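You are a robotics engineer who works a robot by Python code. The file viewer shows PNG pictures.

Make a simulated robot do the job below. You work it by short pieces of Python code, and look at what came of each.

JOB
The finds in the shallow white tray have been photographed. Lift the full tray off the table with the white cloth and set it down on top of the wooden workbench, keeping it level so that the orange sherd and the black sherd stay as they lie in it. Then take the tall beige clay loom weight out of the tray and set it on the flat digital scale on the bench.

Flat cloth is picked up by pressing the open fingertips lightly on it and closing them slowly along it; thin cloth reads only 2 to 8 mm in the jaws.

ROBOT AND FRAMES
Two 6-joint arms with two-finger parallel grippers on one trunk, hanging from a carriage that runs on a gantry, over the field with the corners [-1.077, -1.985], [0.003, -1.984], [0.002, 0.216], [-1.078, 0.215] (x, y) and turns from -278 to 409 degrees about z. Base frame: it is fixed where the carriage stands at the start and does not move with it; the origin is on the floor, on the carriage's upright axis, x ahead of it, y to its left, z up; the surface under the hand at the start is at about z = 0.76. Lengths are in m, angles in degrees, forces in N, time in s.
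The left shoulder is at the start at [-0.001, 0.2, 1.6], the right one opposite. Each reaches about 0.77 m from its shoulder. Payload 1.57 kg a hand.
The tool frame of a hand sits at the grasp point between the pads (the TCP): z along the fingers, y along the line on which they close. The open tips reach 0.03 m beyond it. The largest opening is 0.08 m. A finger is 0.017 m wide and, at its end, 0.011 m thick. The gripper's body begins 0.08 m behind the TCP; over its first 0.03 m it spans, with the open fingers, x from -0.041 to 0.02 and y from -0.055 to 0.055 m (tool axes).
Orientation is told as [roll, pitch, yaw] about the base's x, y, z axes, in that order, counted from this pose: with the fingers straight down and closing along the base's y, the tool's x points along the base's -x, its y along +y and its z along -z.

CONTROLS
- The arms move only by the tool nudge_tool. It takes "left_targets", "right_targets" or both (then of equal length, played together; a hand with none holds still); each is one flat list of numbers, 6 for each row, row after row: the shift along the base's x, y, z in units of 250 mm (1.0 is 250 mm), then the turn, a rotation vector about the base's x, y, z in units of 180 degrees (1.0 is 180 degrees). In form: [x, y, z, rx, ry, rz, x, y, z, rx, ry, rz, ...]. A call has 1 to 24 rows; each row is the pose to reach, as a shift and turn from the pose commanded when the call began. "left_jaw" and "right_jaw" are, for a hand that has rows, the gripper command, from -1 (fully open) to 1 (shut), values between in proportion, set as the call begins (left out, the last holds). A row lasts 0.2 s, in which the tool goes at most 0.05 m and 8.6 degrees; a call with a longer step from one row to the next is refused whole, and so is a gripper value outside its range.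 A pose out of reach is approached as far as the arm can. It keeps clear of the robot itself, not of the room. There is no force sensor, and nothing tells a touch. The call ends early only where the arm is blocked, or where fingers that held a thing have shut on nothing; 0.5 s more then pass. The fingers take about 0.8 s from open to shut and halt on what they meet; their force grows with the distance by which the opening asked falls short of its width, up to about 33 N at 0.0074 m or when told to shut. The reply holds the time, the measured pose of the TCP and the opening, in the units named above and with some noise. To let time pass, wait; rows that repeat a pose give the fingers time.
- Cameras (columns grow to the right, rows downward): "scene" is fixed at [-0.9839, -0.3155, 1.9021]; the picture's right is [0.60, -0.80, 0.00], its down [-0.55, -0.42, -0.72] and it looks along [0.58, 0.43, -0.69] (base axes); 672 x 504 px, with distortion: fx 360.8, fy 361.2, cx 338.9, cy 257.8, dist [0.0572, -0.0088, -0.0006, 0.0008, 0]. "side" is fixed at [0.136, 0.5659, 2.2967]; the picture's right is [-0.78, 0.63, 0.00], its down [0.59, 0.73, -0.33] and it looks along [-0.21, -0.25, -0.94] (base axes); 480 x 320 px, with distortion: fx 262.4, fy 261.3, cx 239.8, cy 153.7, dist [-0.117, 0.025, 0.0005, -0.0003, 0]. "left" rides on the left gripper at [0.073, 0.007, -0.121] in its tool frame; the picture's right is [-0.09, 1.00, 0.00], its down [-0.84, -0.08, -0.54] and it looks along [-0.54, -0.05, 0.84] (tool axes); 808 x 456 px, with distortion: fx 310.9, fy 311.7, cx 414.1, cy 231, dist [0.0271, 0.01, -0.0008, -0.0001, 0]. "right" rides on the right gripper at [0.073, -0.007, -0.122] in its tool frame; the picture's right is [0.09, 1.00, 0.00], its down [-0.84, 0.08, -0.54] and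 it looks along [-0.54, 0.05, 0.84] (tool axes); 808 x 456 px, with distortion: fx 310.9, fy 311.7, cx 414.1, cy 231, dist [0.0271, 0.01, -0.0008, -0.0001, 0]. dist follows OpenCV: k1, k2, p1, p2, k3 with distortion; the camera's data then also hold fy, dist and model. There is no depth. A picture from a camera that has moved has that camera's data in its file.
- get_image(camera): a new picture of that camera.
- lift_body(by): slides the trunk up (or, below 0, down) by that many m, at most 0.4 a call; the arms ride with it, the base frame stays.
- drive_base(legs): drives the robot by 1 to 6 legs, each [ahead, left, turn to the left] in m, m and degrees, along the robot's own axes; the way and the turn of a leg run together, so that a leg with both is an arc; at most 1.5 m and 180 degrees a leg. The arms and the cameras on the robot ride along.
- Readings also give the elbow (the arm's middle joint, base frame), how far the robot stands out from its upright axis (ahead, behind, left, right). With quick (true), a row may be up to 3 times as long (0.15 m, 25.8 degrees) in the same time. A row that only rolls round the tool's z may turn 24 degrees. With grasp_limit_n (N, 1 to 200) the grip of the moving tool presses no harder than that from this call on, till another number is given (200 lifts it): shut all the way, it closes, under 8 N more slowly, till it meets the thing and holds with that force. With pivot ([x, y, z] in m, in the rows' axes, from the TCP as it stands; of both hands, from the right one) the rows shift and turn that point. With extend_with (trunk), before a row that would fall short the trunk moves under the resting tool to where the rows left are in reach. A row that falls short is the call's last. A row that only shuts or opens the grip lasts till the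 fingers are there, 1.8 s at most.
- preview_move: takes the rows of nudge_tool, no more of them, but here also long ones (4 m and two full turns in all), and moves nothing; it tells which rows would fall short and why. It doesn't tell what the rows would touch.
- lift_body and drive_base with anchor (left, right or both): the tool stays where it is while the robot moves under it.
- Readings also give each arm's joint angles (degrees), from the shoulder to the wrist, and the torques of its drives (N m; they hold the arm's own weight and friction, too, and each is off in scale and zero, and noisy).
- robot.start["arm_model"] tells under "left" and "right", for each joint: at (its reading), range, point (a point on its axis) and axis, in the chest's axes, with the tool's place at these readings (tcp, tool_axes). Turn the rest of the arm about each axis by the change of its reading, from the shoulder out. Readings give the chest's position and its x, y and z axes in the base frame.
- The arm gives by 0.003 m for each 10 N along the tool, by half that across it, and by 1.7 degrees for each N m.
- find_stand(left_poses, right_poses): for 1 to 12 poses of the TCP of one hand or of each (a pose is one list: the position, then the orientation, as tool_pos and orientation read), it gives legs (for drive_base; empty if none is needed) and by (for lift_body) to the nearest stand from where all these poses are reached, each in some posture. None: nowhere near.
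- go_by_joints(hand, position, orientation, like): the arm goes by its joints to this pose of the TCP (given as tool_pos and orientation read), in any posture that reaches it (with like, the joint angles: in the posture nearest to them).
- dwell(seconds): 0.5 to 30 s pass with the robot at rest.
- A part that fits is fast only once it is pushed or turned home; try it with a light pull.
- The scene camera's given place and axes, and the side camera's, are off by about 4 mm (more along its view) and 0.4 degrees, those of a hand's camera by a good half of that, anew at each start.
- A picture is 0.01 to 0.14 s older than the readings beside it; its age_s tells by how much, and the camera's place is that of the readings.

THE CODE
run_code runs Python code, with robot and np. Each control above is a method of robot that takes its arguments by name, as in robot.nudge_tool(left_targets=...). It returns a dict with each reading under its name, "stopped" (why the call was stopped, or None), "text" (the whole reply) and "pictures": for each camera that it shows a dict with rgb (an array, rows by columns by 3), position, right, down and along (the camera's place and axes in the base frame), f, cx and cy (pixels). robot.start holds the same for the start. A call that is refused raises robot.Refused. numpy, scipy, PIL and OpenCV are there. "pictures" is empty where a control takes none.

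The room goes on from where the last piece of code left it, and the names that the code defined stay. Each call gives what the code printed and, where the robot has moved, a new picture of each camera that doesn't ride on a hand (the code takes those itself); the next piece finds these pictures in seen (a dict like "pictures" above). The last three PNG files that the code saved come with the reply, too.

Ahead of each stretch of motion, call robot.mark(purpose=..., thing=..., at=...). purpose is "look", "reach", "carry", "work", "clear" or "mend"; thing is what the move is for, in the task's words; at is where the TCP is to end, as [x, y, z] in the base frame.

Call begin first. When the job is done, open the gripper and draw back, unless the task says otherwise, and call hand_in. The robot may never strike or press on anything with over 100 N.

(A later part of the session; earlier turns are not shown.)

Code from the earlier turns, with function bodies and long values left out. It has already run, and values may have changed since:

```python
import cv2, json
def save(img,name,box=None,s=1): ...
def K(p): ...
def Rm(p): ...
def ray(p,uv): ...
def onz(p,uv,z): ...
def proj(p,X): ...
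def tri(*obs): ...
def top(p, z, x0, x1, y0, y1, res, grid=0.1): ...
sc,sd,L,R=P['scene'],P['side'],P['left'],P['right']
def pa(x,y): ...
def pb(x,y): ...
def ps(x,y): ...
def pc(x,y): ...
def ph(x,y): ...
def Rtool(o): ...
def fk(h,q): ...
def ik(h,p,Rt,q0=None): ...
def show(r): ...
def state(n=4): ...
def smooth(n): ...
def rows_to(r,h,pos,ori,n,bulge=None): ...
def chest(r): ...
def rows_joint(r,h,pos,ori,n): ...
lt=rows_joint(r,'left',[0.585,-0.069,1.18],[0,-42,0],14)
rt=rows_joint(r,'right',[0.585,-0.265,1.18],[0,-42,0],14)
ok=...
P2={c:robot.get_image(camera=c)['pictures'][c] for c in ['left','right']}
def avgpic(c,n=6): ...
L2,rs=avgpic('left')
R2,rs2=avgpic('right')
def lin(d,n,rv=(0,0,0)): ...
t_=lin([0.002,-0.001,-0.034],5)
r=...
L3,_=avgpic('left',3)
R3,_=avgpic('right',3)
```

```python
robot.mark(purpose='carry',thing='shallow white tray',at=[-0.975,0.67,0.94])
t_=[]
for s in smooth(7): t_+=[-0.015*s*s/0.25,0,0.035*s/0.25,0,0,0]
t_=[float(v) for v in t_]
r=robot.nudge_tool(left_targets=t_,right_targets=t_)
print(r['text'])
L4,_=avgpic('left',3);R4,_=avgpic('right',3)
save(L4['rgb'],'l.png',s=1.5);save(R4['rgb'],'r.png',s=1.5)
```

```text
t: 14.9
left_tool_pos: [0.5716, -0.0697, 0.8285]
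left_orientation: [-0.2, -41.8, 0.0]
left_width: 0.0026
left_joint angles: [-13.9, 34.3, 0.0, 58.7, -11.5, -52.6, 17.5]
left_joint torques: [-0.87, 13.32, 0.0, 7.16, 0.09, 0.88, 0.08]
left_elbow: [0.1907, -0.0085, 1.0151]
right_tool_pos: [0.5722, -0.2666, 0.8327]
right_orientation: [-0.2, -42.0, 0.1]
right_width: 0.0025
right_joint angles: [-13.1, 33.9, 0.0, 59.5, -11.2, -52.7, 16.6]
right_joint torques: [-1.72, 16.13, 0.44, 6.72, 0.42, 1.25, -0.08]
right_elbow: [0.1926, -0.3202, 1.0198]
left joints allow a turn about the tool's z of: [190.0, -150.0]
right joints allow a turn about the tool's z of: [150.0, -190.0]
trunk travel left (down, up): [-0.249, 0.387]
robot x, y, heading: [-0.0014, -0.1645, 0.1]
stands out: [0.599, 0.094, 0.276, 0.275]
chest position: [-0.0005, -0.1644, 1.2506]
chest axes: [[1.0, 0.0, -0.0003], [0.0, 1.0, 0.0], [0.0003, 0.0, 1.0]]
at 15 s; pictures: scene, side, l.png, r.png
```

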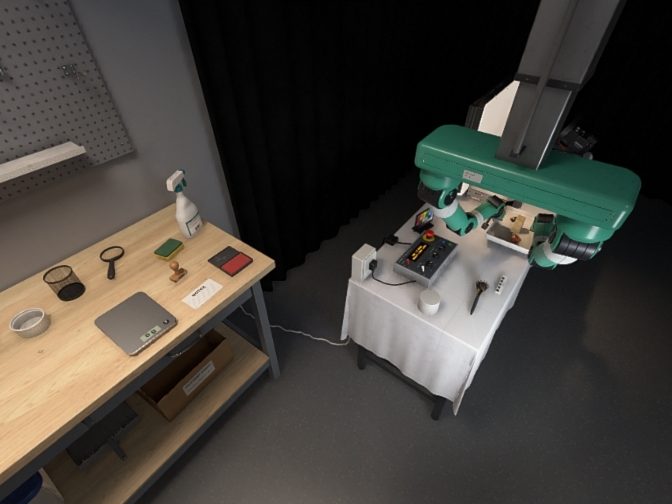

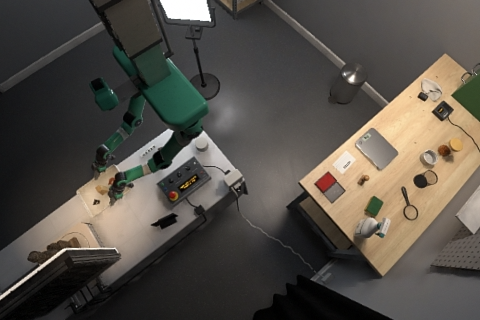

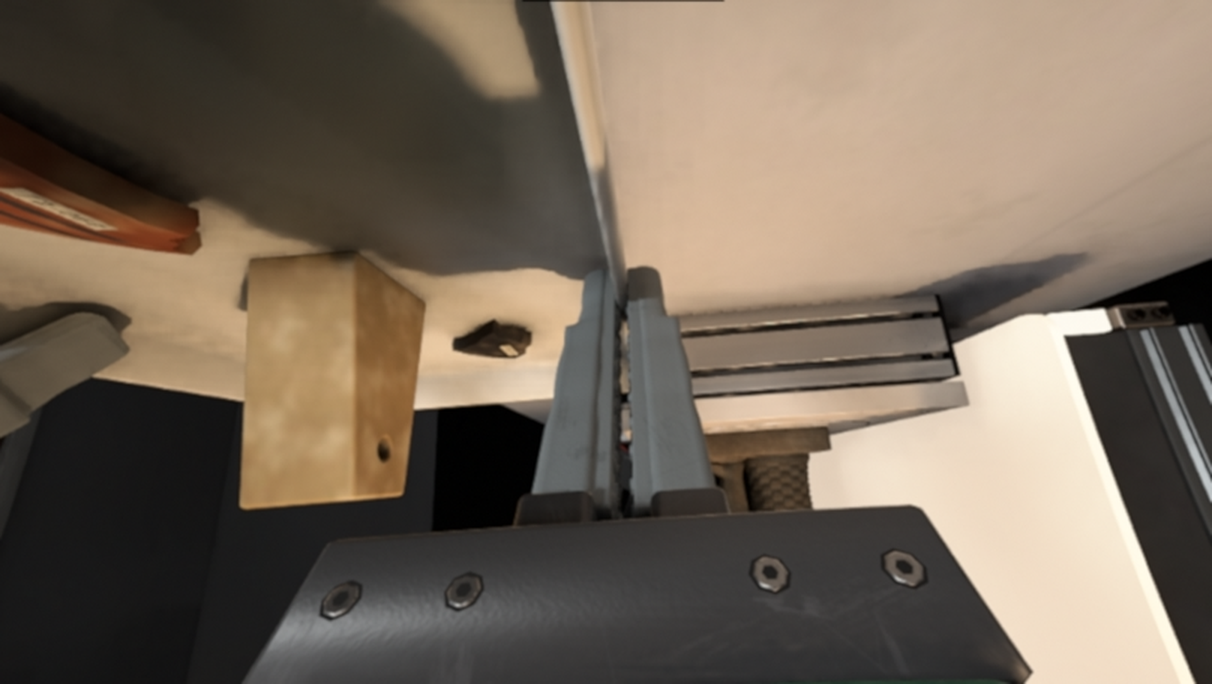

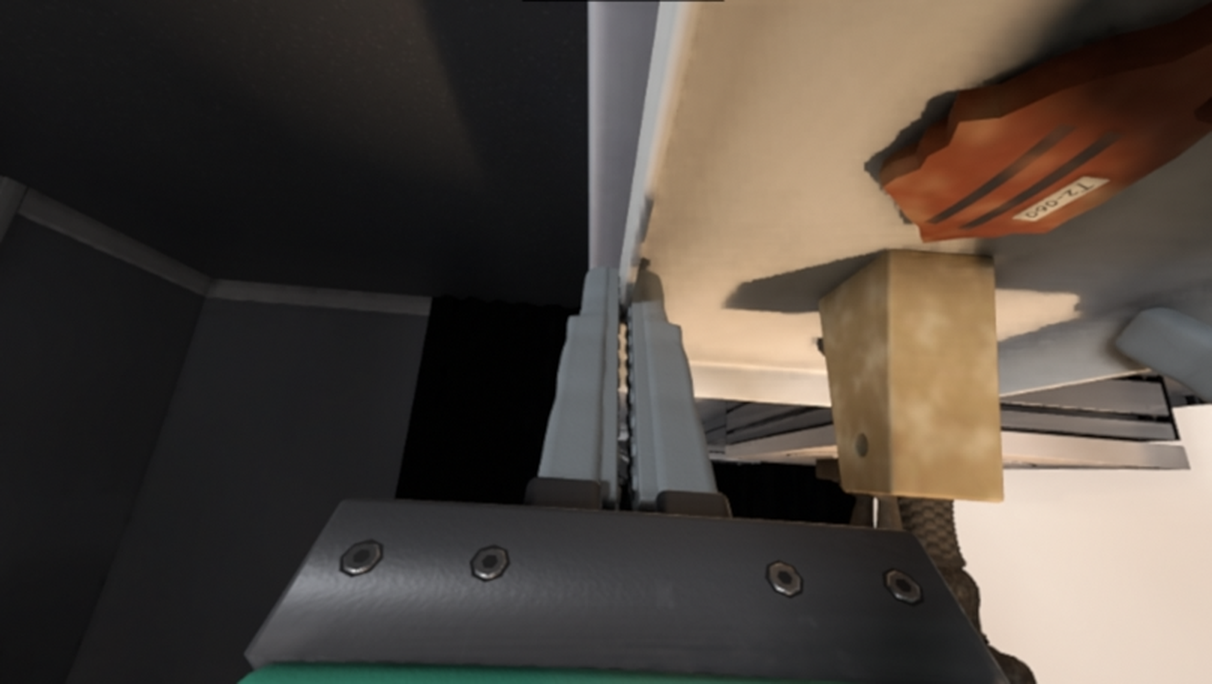

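```python
print('stamp knob',tri((sd,pa(430,690)),(sc,pb(697,503))))
print('spray head',tri((sd,pa(525,930)),(sc,pb(700,155))))
print('socket',tri((sd,pc(1168,388)),(sc,(364,251))))
def arc(p,leg,s):
    th=np.radians(leg[2])*s; a,b=leg[0]*s,leg[1]*s
    M=np.eye(2) if abs(th)<1e-9 else np.array([[np.sin(th),np.cos(th)-1],[1-np.cos(th),np.sin(th)]])/th
    h=np.radians(p[2]); Rz=np.array([[np.cos(h),-np.sin(h)],[np.sin(h),np.cos(h)]])
    return np.r_[np.array(p[:2])+Rz@M@[a,b],p[2]+leg[2]*s]
def leg_to(p,q):
    th=np.radians(q[2]-p[2]); M=np.eye(2) if abs(th)<1e-9 else np.array([[np.sin(th),np.cos(th)-1],[1-np.cos(th),np.sin(th)]])/th
    h=np.radians(p[2]); Rz=np.array([[np.cos(h),-np.sin(h)],[np.sin(h),np.cos(h)]])
    ab=np.linalg.solve(Rz@M,np.array(q[:2])-p[:2]); return [float(ab[0]),float(ab[1]),float(q[2]-p[2])]
p0=np.array([-0.0005,-0.1644,0]); l1=[-0.6,0.2,30]; p1=arc(p0,l1,1); goal=[-1.066,0.098,90]; l2=leg_to(p1,goal); print(p1,l2)
im=top(sd,0.903,-1.6,0.9,-0.7,1.2,0.002,0.2)
def px(x): return (int((x[0]+1.6)/0.002),int((1.2-x[1])/0.002))
for p,l in ((p0,l1),(p1,l2)):
    for s in np.linspace(0,1,6):
        q=arc(p,l,s);h=np.radians(q[2]);Rz=np.array([[np.cos(h),-np.sin(h)],[np.sin(h),np.cos(h)]])
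        for box,col in (([(0.446,-.104),(0.727,-.104),(0.727,.097),(0.446,.097)],(255,0,0)),([(-.094,-.276),(.094,-.276),(.094,.276),(-.094,.276)],(80,80,255))):
            cv2.polylines(im,[np.array([px(q[:2]+Rz@b) for b in box])],True,col,1)
save(im,'a.png')
```

```text
stamp knob (array([-0.5945,  0.7361,  0.9598]), [0.1, 0.2])
spray head (array([-0.393 ,  0.9154,  1.1586]), [0.3, 0.3])
socket (array([-0.0519,  0.2659,  0.8922]), [1.1, 1.5])
[-0.6246 -0.1269 30.    ] [-0.027103695784907383, 0.5180532839576714, 60.0]
at 15 s; pictures: a.png
```

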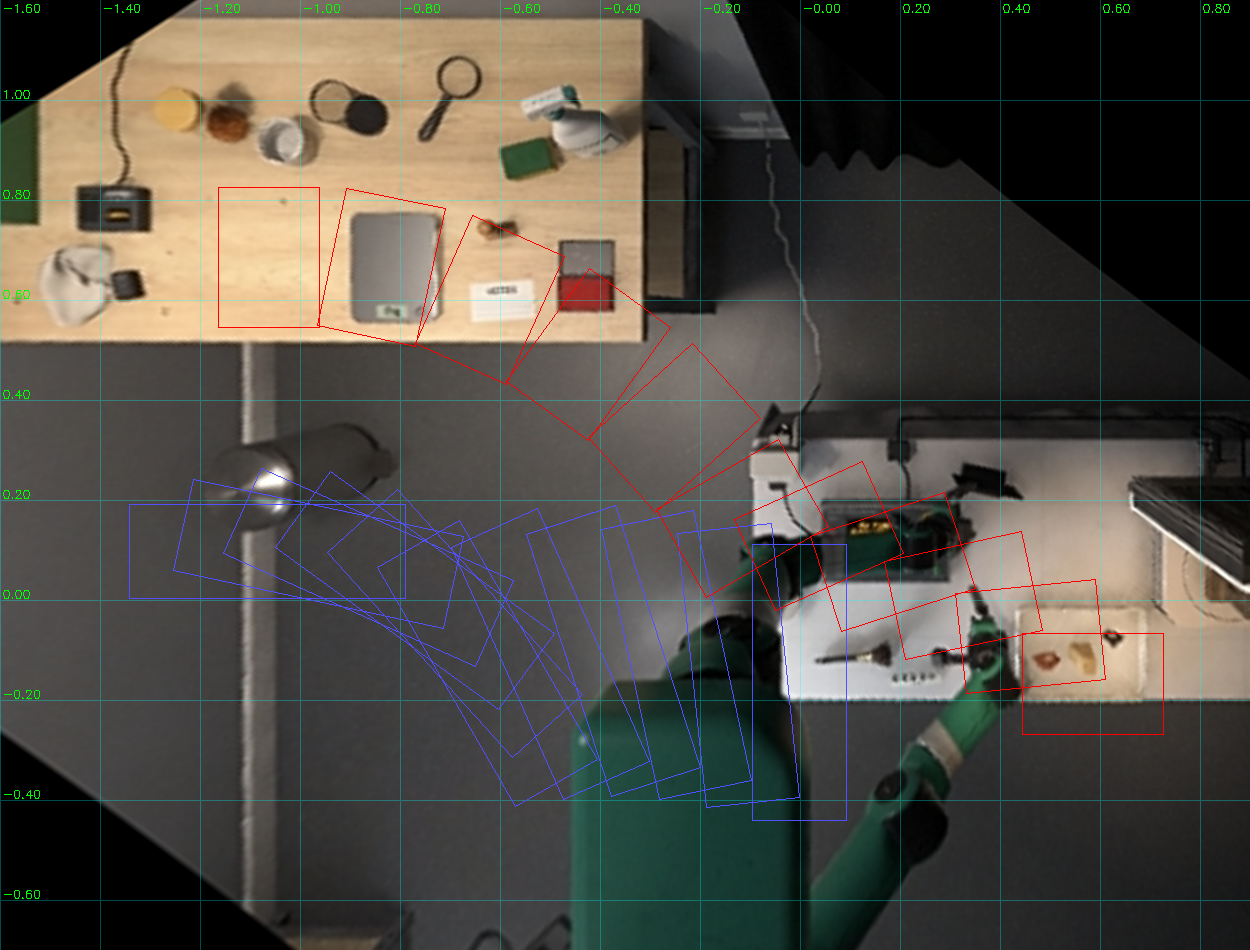

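```python
robot.mark(purpose='carry',thing='shallow white tray',at=[-0.964,0.67,0.94])
r=robot.lift_body(by=0.21)
print(r['text'])
if r['stopped'] is None and min(r['left_width'],r['right_width'])>0.0015:
    r=robot.drive_base(legs=[l1])
    print(r['text'])
L5,_=avgpic('left',3);R5,_=avgpic('right',3)
save(L5['rgb'],'l.png',s=1.5);save(R5['rgb'],'r.png',s=1.5)
```

```text
t: 18.1
left_tool_pos: [0.5719, -0.0701, 1.0399]
left_orientation: [-0.2, -41.8, 0.0]
left_width: 0.0026
left_joint angles: [-14.0, 34.4, 0.0, 58.6, -11.5, -52.5, 17.6]
left_joint torques: [-0.5, 13.69, -0.03, 7.18, 0.09, 0.88, 0.01]
left_elbow: [0.1937, -0.0141, 1.2272]
right_tool_pos: [0.5719, -0.267, 1.0401]
right_orientation: [-0.2, -42.0, 0.0]
right_width: 0.0025
right_joint angles: [-13.0, 33.9, 0.0, 59.5, -11.1, -52.7, 16.5]
right_joint torques: [-1.72, 16.07, 0.43, 6.6, 0.34, 1.13, -0.08]
right_elbow: [0.1902, -0.3187, 1.2292]
trunk travel left (down, up): [-0.459, 0.177]
robot x, y, heading: [-0.0014, -0.1645, 0.1]
stands out: [0.599, 0.094, 0.276, 0.275]
chest position: [-0.0017, -0.1644, 1.4598]
chest axes: [[1.0, 0.0, -0.0003], [0.0, 1.0, 0.0], [0.0003, 0.0, 1.0]]
t: 21.7
left_tool_pos: [-0.169, 0.2435, 1.0408]
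left_orientation: [-0.2, -41.7, 30.2]
left_width: 0.0026
left_joint angles: [-13.9, 34.3, 0.0, 58.9, -11.5, -52.7, 17.6]
left_joint torques: [-0.45, 13.66, -0.03, 6.15, 0.0, 0.76, 0.02]
left_elbow: [-0.5259, 0.1042, 1.2284]
right_tool_pos: [-0.0708, 0.074, 1.0414]
right_orientation: [-0.4, -42.0, 30.2]
right_width: 0.0025
right_joint angles: [-13.0, 33.9, 0.0, 59.7, -11.1, -52.9, 16.4]
right_joint torques: [-1.48, 17.2, 0.52, 6.31, 0.34, 1.28, 0.03]
right_elbow: [-0.3715, -0.163, 1.2251]
trunk travel left (down, up): [-0.459, 0.177]
robot x, y, heading: [-0.6157, -0.124, 30.0]
stands out: [0.599, 0.094, 0.276, 0.275]
chest position: [-0.6176, -0.1236, 1.4601]
chest axes: [[0.866, 0.5001, -0.0001], [-0.5001, 0.866, -0.0001], [0.0001, 0.0002, 1.0]]
at 22 s; pictures: scene, side, l.png, r.png
```

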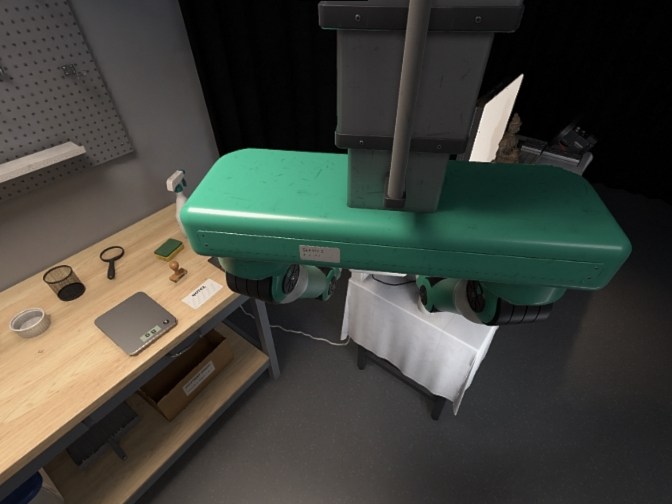

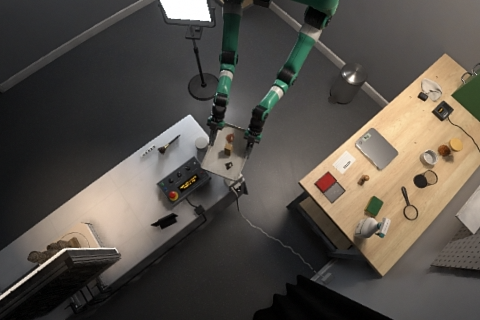

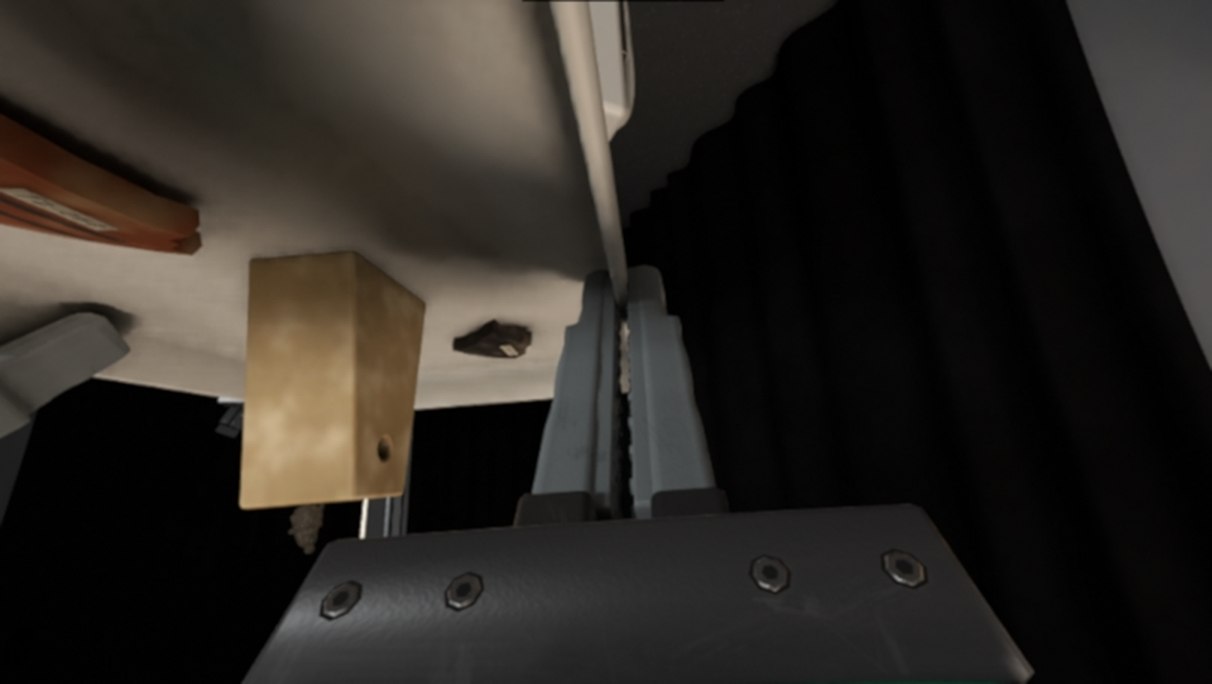

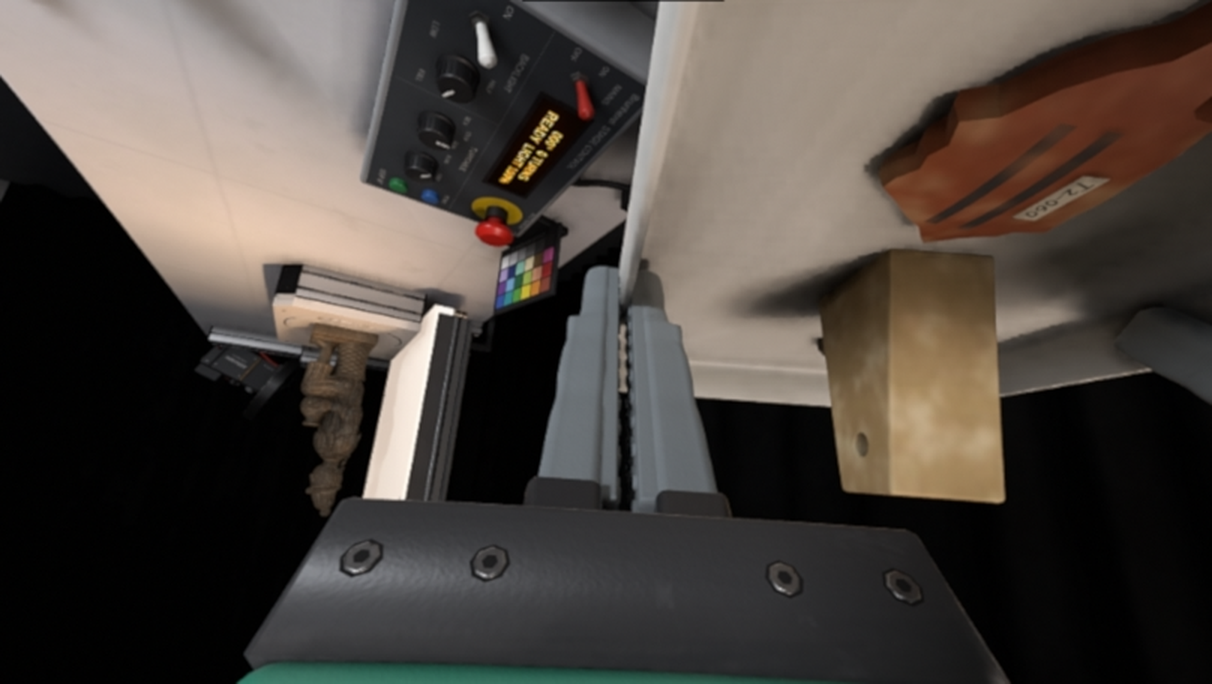

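```python
l2=leg_to(np.array([-0.617,-0.1238,30.0]),goal);print(l2)
r=robot.drive_base(legs=[l2])
print(r['text'])
L6,_=avgpic('left',5);R6,_=avgpic('right',5)
save(L6['rgb'],'l.png',s=1.5);save(R6['rgb'],'r.png',s=1.5)
S6,_=avgpic('side',3)
save(top(S6,1.033,-1.5,-0.5,0.3,1.1,0.001),'a.png')
```

```text
[-0.033945500750061586, 0.5233321656982847, 60.0]
t: 24.9
left_tool_pos: [-1.1592, 0.6708, 1.0406]
left_orientation: [-0.3, -41.9, 89.9]
left_width: 0.0026
left_joint angles: [-13.9, 34.2, 0.0, 58.9, -11.4, -52.6, 17.5]
left_joint torques: [0.38, 13.07, -0.02, 6.42, -0.07, 0.81, -0.1]
left_elbow: [-1.2175, 0.2903, 1.2254]
right_tool_pos: [-0.9604, 0.6699, 1.041]
right_orientation: [-0.2, -41.9, 89.8]
right_width: 0.0025
right_joint angles: [-13.0, 33.8, 0.0, 59.9, -11.1, -53.0, 16.4]
right_joint torques: [-0.93, 16.59, 0.3, 6.72, -0.17, 1.21, 0.04]
right_elbow: [-0.9115, 0.2875, 1.2262]
trunk travel left (down, up): [-0.459, 0.177]
robot x, y, heading: [-1.0657, 0.1023, 89.9]
stands out: [0.598, 0.094, 0.276, 0.275]
chest position: [-1.0659, 0.0991, 1.4594]
chest axes: [[0.0034, 1.0, -0.0003], [-1.0, 0.0034, 0.0001], [0.0001, 0.0003, 1.0]]
cut short: leg 1
at 25 s; pictures: scene, side, l.png, r.png, a.png
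```

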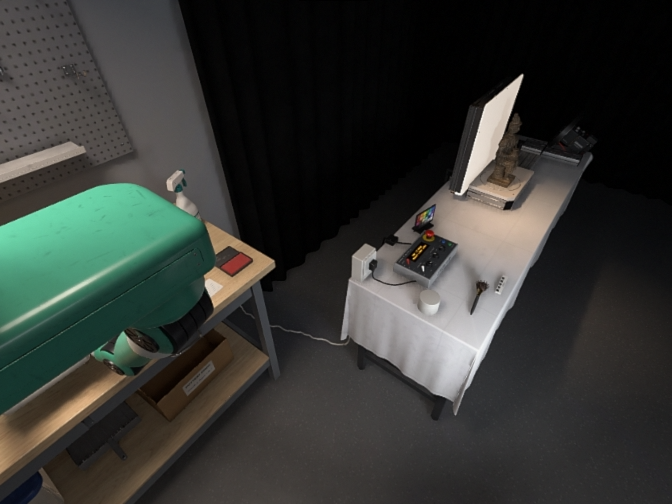

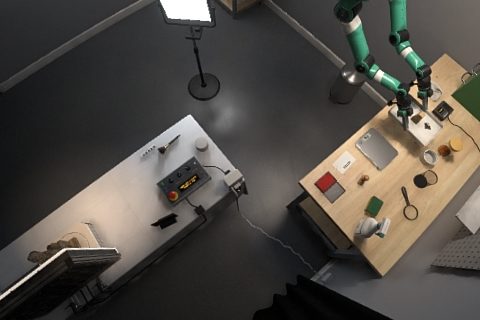

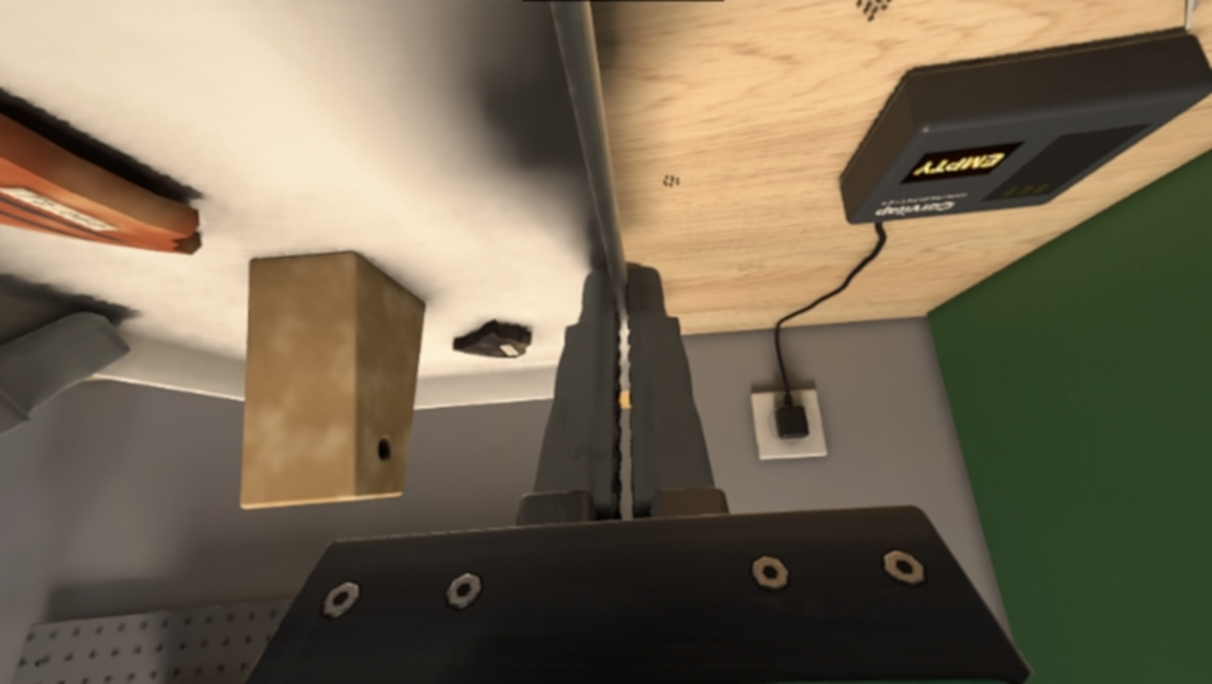

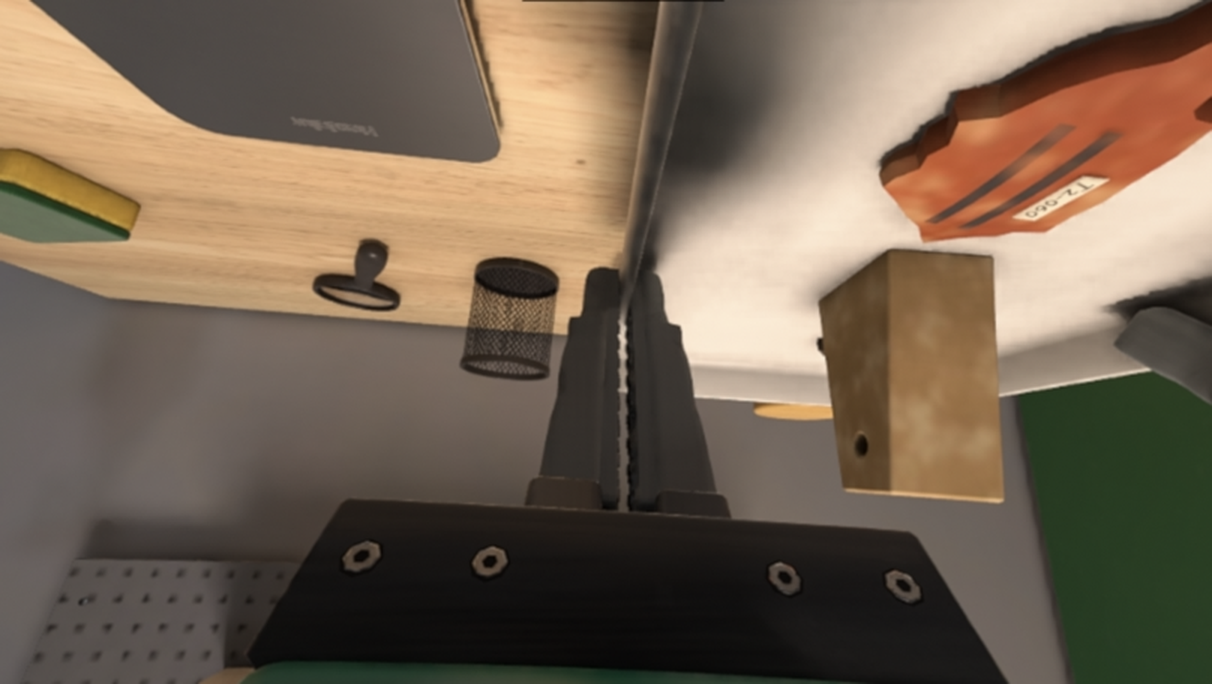

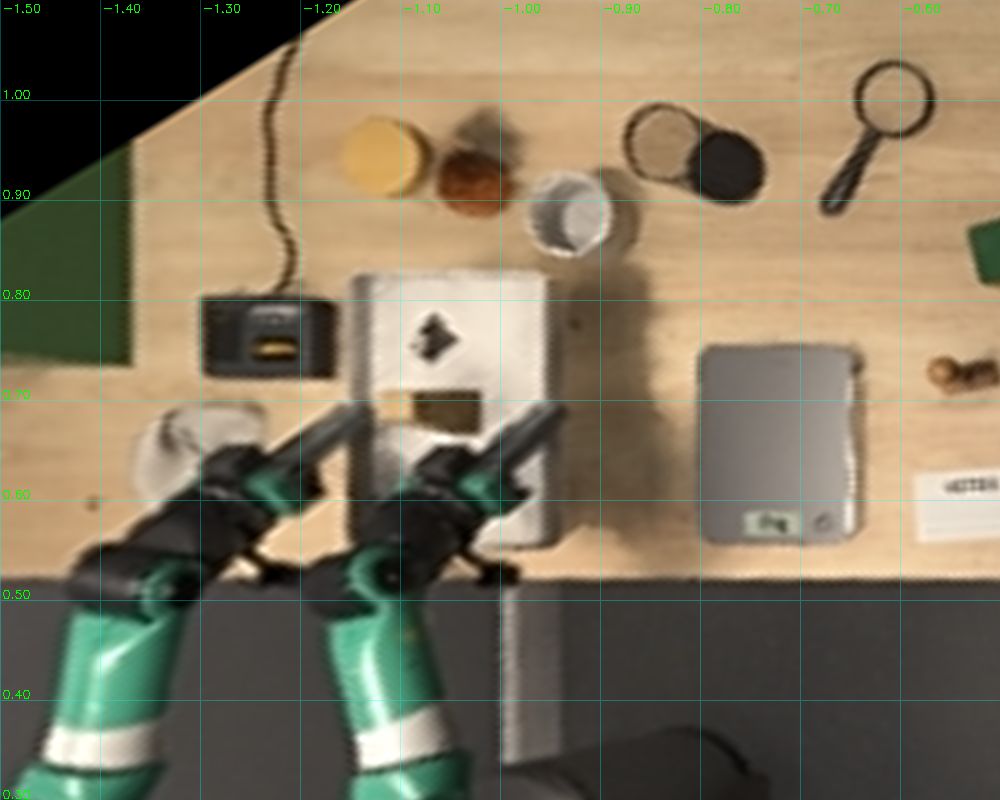

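```python
robot.mark(purpose='carry',thing='shallow white tray',at=[-0.961,0.67,0.937])
r=robot.lift_body(by=-0.07)
print(r['text'])
L7,_=avgpic('left',8);R7,_=avgpic('right',8)
def hp(im):
    g=cv2.cvtColor(im,cv2.COLOR_RGB2GRAY).astype(np.float32)
    return (cv2.GaussianBlur(g,(0,0),1.2)-cv2.GaussianBlur(g,(0,0),8))/(cv2.GaussianBlur(g,(0,0),8)+10)
def sweep(a,b,box,zs,res=0.0005):
    out=[]
    for z in zs:
        A=hp(top(a,z,*box,res,0));B=hp(top(b,z,*box,res,0))
        out.append(float((A*B).sum()/np.sqrt((A*A).sum()*(B*B).sum())))
    i=int(np.argmax(out));return round(float(zs[i]),4),round(out[i],2)
zs=np.arange(0.885,0.93,0.0005)
print(L6['position'],L7['position'],R6['position'],R7['position'])
print('L bench',sweep(L6,L7,(-1.25,-1.175,0.66,0.72),zs),sweep(L6,L7,(-1.29,-1.21,0.69,0.8),zs))
print('R bench',sweep(R6,R7,(-0.945,-0.895,0.66,0.73),zs),sweep(R6,R7,(-0.93,-0.895,0.70,0.82),zs))
print('scale',sweep(R6,R7,(-0.84,-0.77,0.74,0.78),zs))
save(L7['rgb'],'l.png',s=1.5);save(R7['rgb'],'r.png',s=1.5)
save(np.vstack([np.hstack([top(p,0.9,-1.35,-1.1,0.58,0.85,0.0005) for p in (L6,L7)]),np.hstack([top(p,0.9,-1.0,-0.75,0.58,0.85,0.0005) for p in (R6,R7)])[:,:1000]]),'a.png')
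```

```text
t: 26.4
left_tool_pos: [-1.1584, 0.67, 0.9717]
left_orientation: [-0.3, -41.9, 89.9]
left_width: 0.0026
left_joint angles: [-14.0, 34.1, 0.0, 59.1, -11.5, -52.7, 17.6]
left_joint torques: [0.33, 13.04, -0.04, 6.25, -0.27, 0.78, 0.06]
left_elbow: [-1.2197, 0.2908, 1.1586]
right_tool_pos: [-0.9614, 0.6702, 0.9722]
right_orientation: [-0.3, -42.0, 89.9]
right_width: 0.0025
right_joint angles: [-13.0, 33.7, 0.0, 60.2, -11.0, -53.2, 16.3]
right_joint torques: [0.16, 15.75, 0.29, 6.7, -0.19, 1.23, -0.11]
right_elbow: [-0.9096, 0.288, 1.158]
trunk travel left (down, up): [-0.389, 0.247]
robot x, y, heading: [-1.0661, 0.1023, 89.9]
stands out: [0.598, 0.094, 0.276, 0.275]
chest position: [-1.0669, 0.0989, 1.3897]
chest axes: [[0.003, 1.0, -0.0003], [-1.0, 0.003, 0.0], [0.0, 0.0003, 1.0]]
[-1.1677  0.5358  1.082 ] [-1.1666  0.5357  1.0134] [-0.955   0.5362  1.0827] [-0.956   0.5365  1.0145]
L bench (0.92, 0.06) (0.912, 0.12)
R bench (0.9155, 0.25) (0.901, 0.89)
scale (0.9185, 0.93)
at 26 s; pictures: scene, side, l.png, r.png, a.png
```

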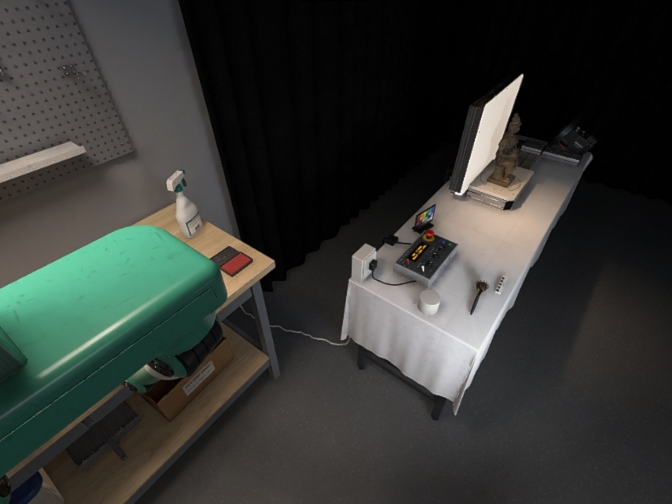

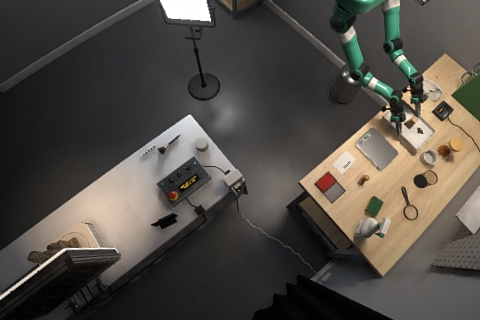

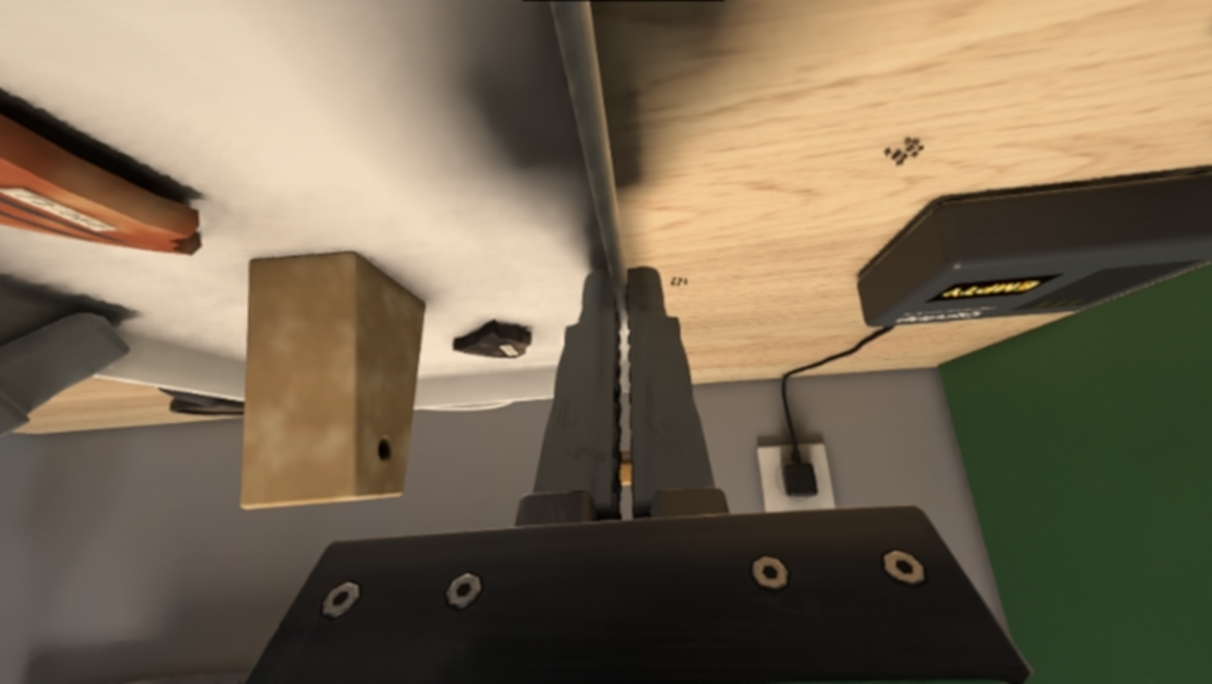

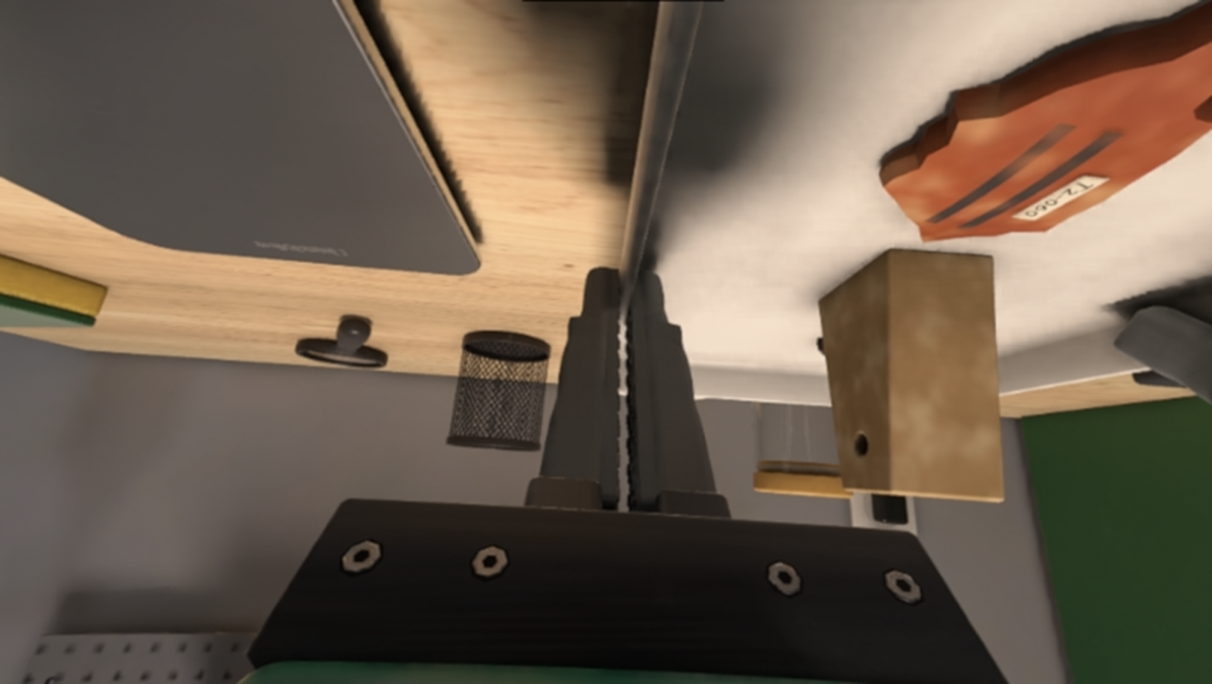

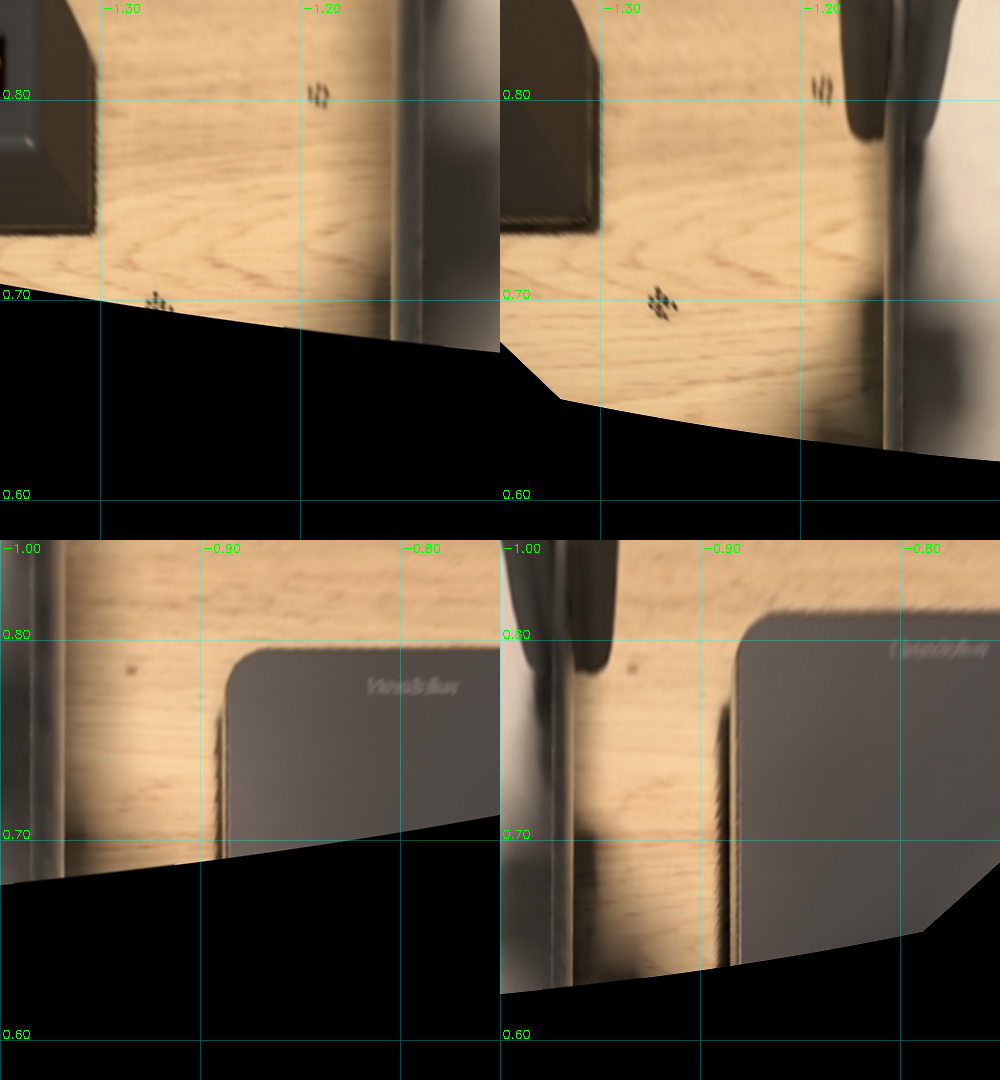

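```python
print('L bench',sweep(L6,L7,(-1.28,-1.21,0.705,0.8),zs),'R',sweep(R6,R7,(-0.935,-0.9,0.70,0.80),zs))
for n,h,q,cz in [('3L','left',[-13.5, 41.8, 0.0, 35.7, -14.9, -37.2, 22.1],1.2506),('3R','right',[-12.5, 41.2, 0.0, 36.9, -13.7, -37.4, 20.2],1.2506),
 ('6L','left',[-13.9, 34.2, 0.0, 58.9, -11.4, -52.6, 17.5],1.4597),('6R','right',[-13.0, 33.8, 0.0, 59.9, -11.1, -53.0, 16.4],1.4597),
 ('7L','left',r['left_joint angles'],1.3897),('7R','right',r['right_joint angles'],1.3897)]:
    print(n,fk(h,q)[0]+[0,0,cz])
for a,b,box in ((L6,L7,(-1.28,-1.21,0.705,0.8)),(R6,R7,(-0.935,-0.9,0.70,0.80)),(R6,R7,(-0.84,-0.77,0.74,0.78))):
    b2=dict(a);b2['rgb']=b['rgb'];b2['position']=a['position']-[0,0,0.0697]
    print(sweep(a,b2,box,zs),a['along'],b['along'])
```

```text
L bench (0.9015, 0.77) R (0.901, 0.91)
3L [0.5873 0.0946 0.7964]
3R [ 0.5883 -0.1023  0.7968]
6L [0.5719 0.0945 1.0397]
6R [ 0.5725 -0.1028  1.0413]
7L [0.5714 0.0939 0.9699]
7R [ 0.5721 -0.1027  0.9717]
(0.899, 0.8) [ 0.0549  0.9627 -0.2651] [ 0.0547  0.9626 -0.2655]
(0.898, 0.88) [-0.0463  0.9636 -0.2636] [-0.0447  0.963  -0.2655]
(0.9155, 0.93) [-0.0463  0.9636 -0.2636] [-0.0447  0.963  -0.2655]
at 26 s; pictures: none, as the robot has not moved
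```

```python
robot.mark(purpose='carry',thing='shallow white tray',at=[-0.961,0.67,0.936])
t_=[]
for d in [0.003,0.010,0.018,0.025,0.030,0.033,0.0348,0.036]: t_+=[0,0,-d/0.25,0,0,0]
r=robot.nudge_tool(left_targets=t_,right_targets=t_)
print(r['text'])
for h in ('left','right'): print(fk(h,r[h+'_joint angles'])[0]+[0,0,r['chest position'][2]])
L8,_=avgpic('left',3);R8,_=avgpic('right',3)
print(sweep(L7,L8,(-1.28,-1.21,0.66,0.78),zs),sweep(R7,R8,(-0.935,-0.905,0.65,0.76),zs),sweep(R7,R8,(-0.84,-0.77,0.74,0.78),zs))
save(L8['rgb'],'l.png',s=1.5);save(R8['rgb'],'r.png',s=1.5)
```

```text
t: 28.3
left_tool_pos: [-1.1601, 0.6717, 0.9358]
left_orientation: [-0.2, -42.3, 89.9]
left_width: 0.0026
left_joint angles: [-14.0, 35.9, 0.0, 47.1, -13.8, -42.5, 20.9]
left_joint torques: [-0.36, 11.28, -0.02, 4.01, 0.0, 0.29, 0.03]
left_elbow: [-1.2148, 0.2981, 1.1636]
right_tool_pos: [-0.9609, 0.6721, 0.9377]
right_orientation: [-0.1, -42.3, 89.9]
right_width: 0.0025
right_joint angles: [-12.9, 35.4, 0.0, 48.2, -12.9, -42.8, 19.1]
right_joint torques: [0.12, 14.67, 0.3, 4.7, 0.11, 0.82, -0.1]
right_elbow: [-0.9141, 0.2988, 1.1642]
left joints allow a turn about the tool's z of: [190.0, -150.0]
right joints allow a turn about the tool's z of: [150.0, -190.0]
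trunk travel left (down, up): [-0.389, 0.247]
robot x, y, heading: [-1.0661, 0.1023, 89.9]
stands out: [0.6, 0.094, 0.276, 0.275]
chest position: [-1.067, 0.0992, 1.3898]
chest axes: [[0.003, 1.0, 0.0001], [-1.0, 0.003, 0.0001], [0.0001, -0.0001, 1.0]]
[0.5722 0.0943 0.9355]
[ 0.5731 -0.1033  0.9364]
(0.9005, 0.79) (0.8965, 0.91) (0.916, 0.95)
at 31 s; pictures: scene, side, l.png, r.png
```

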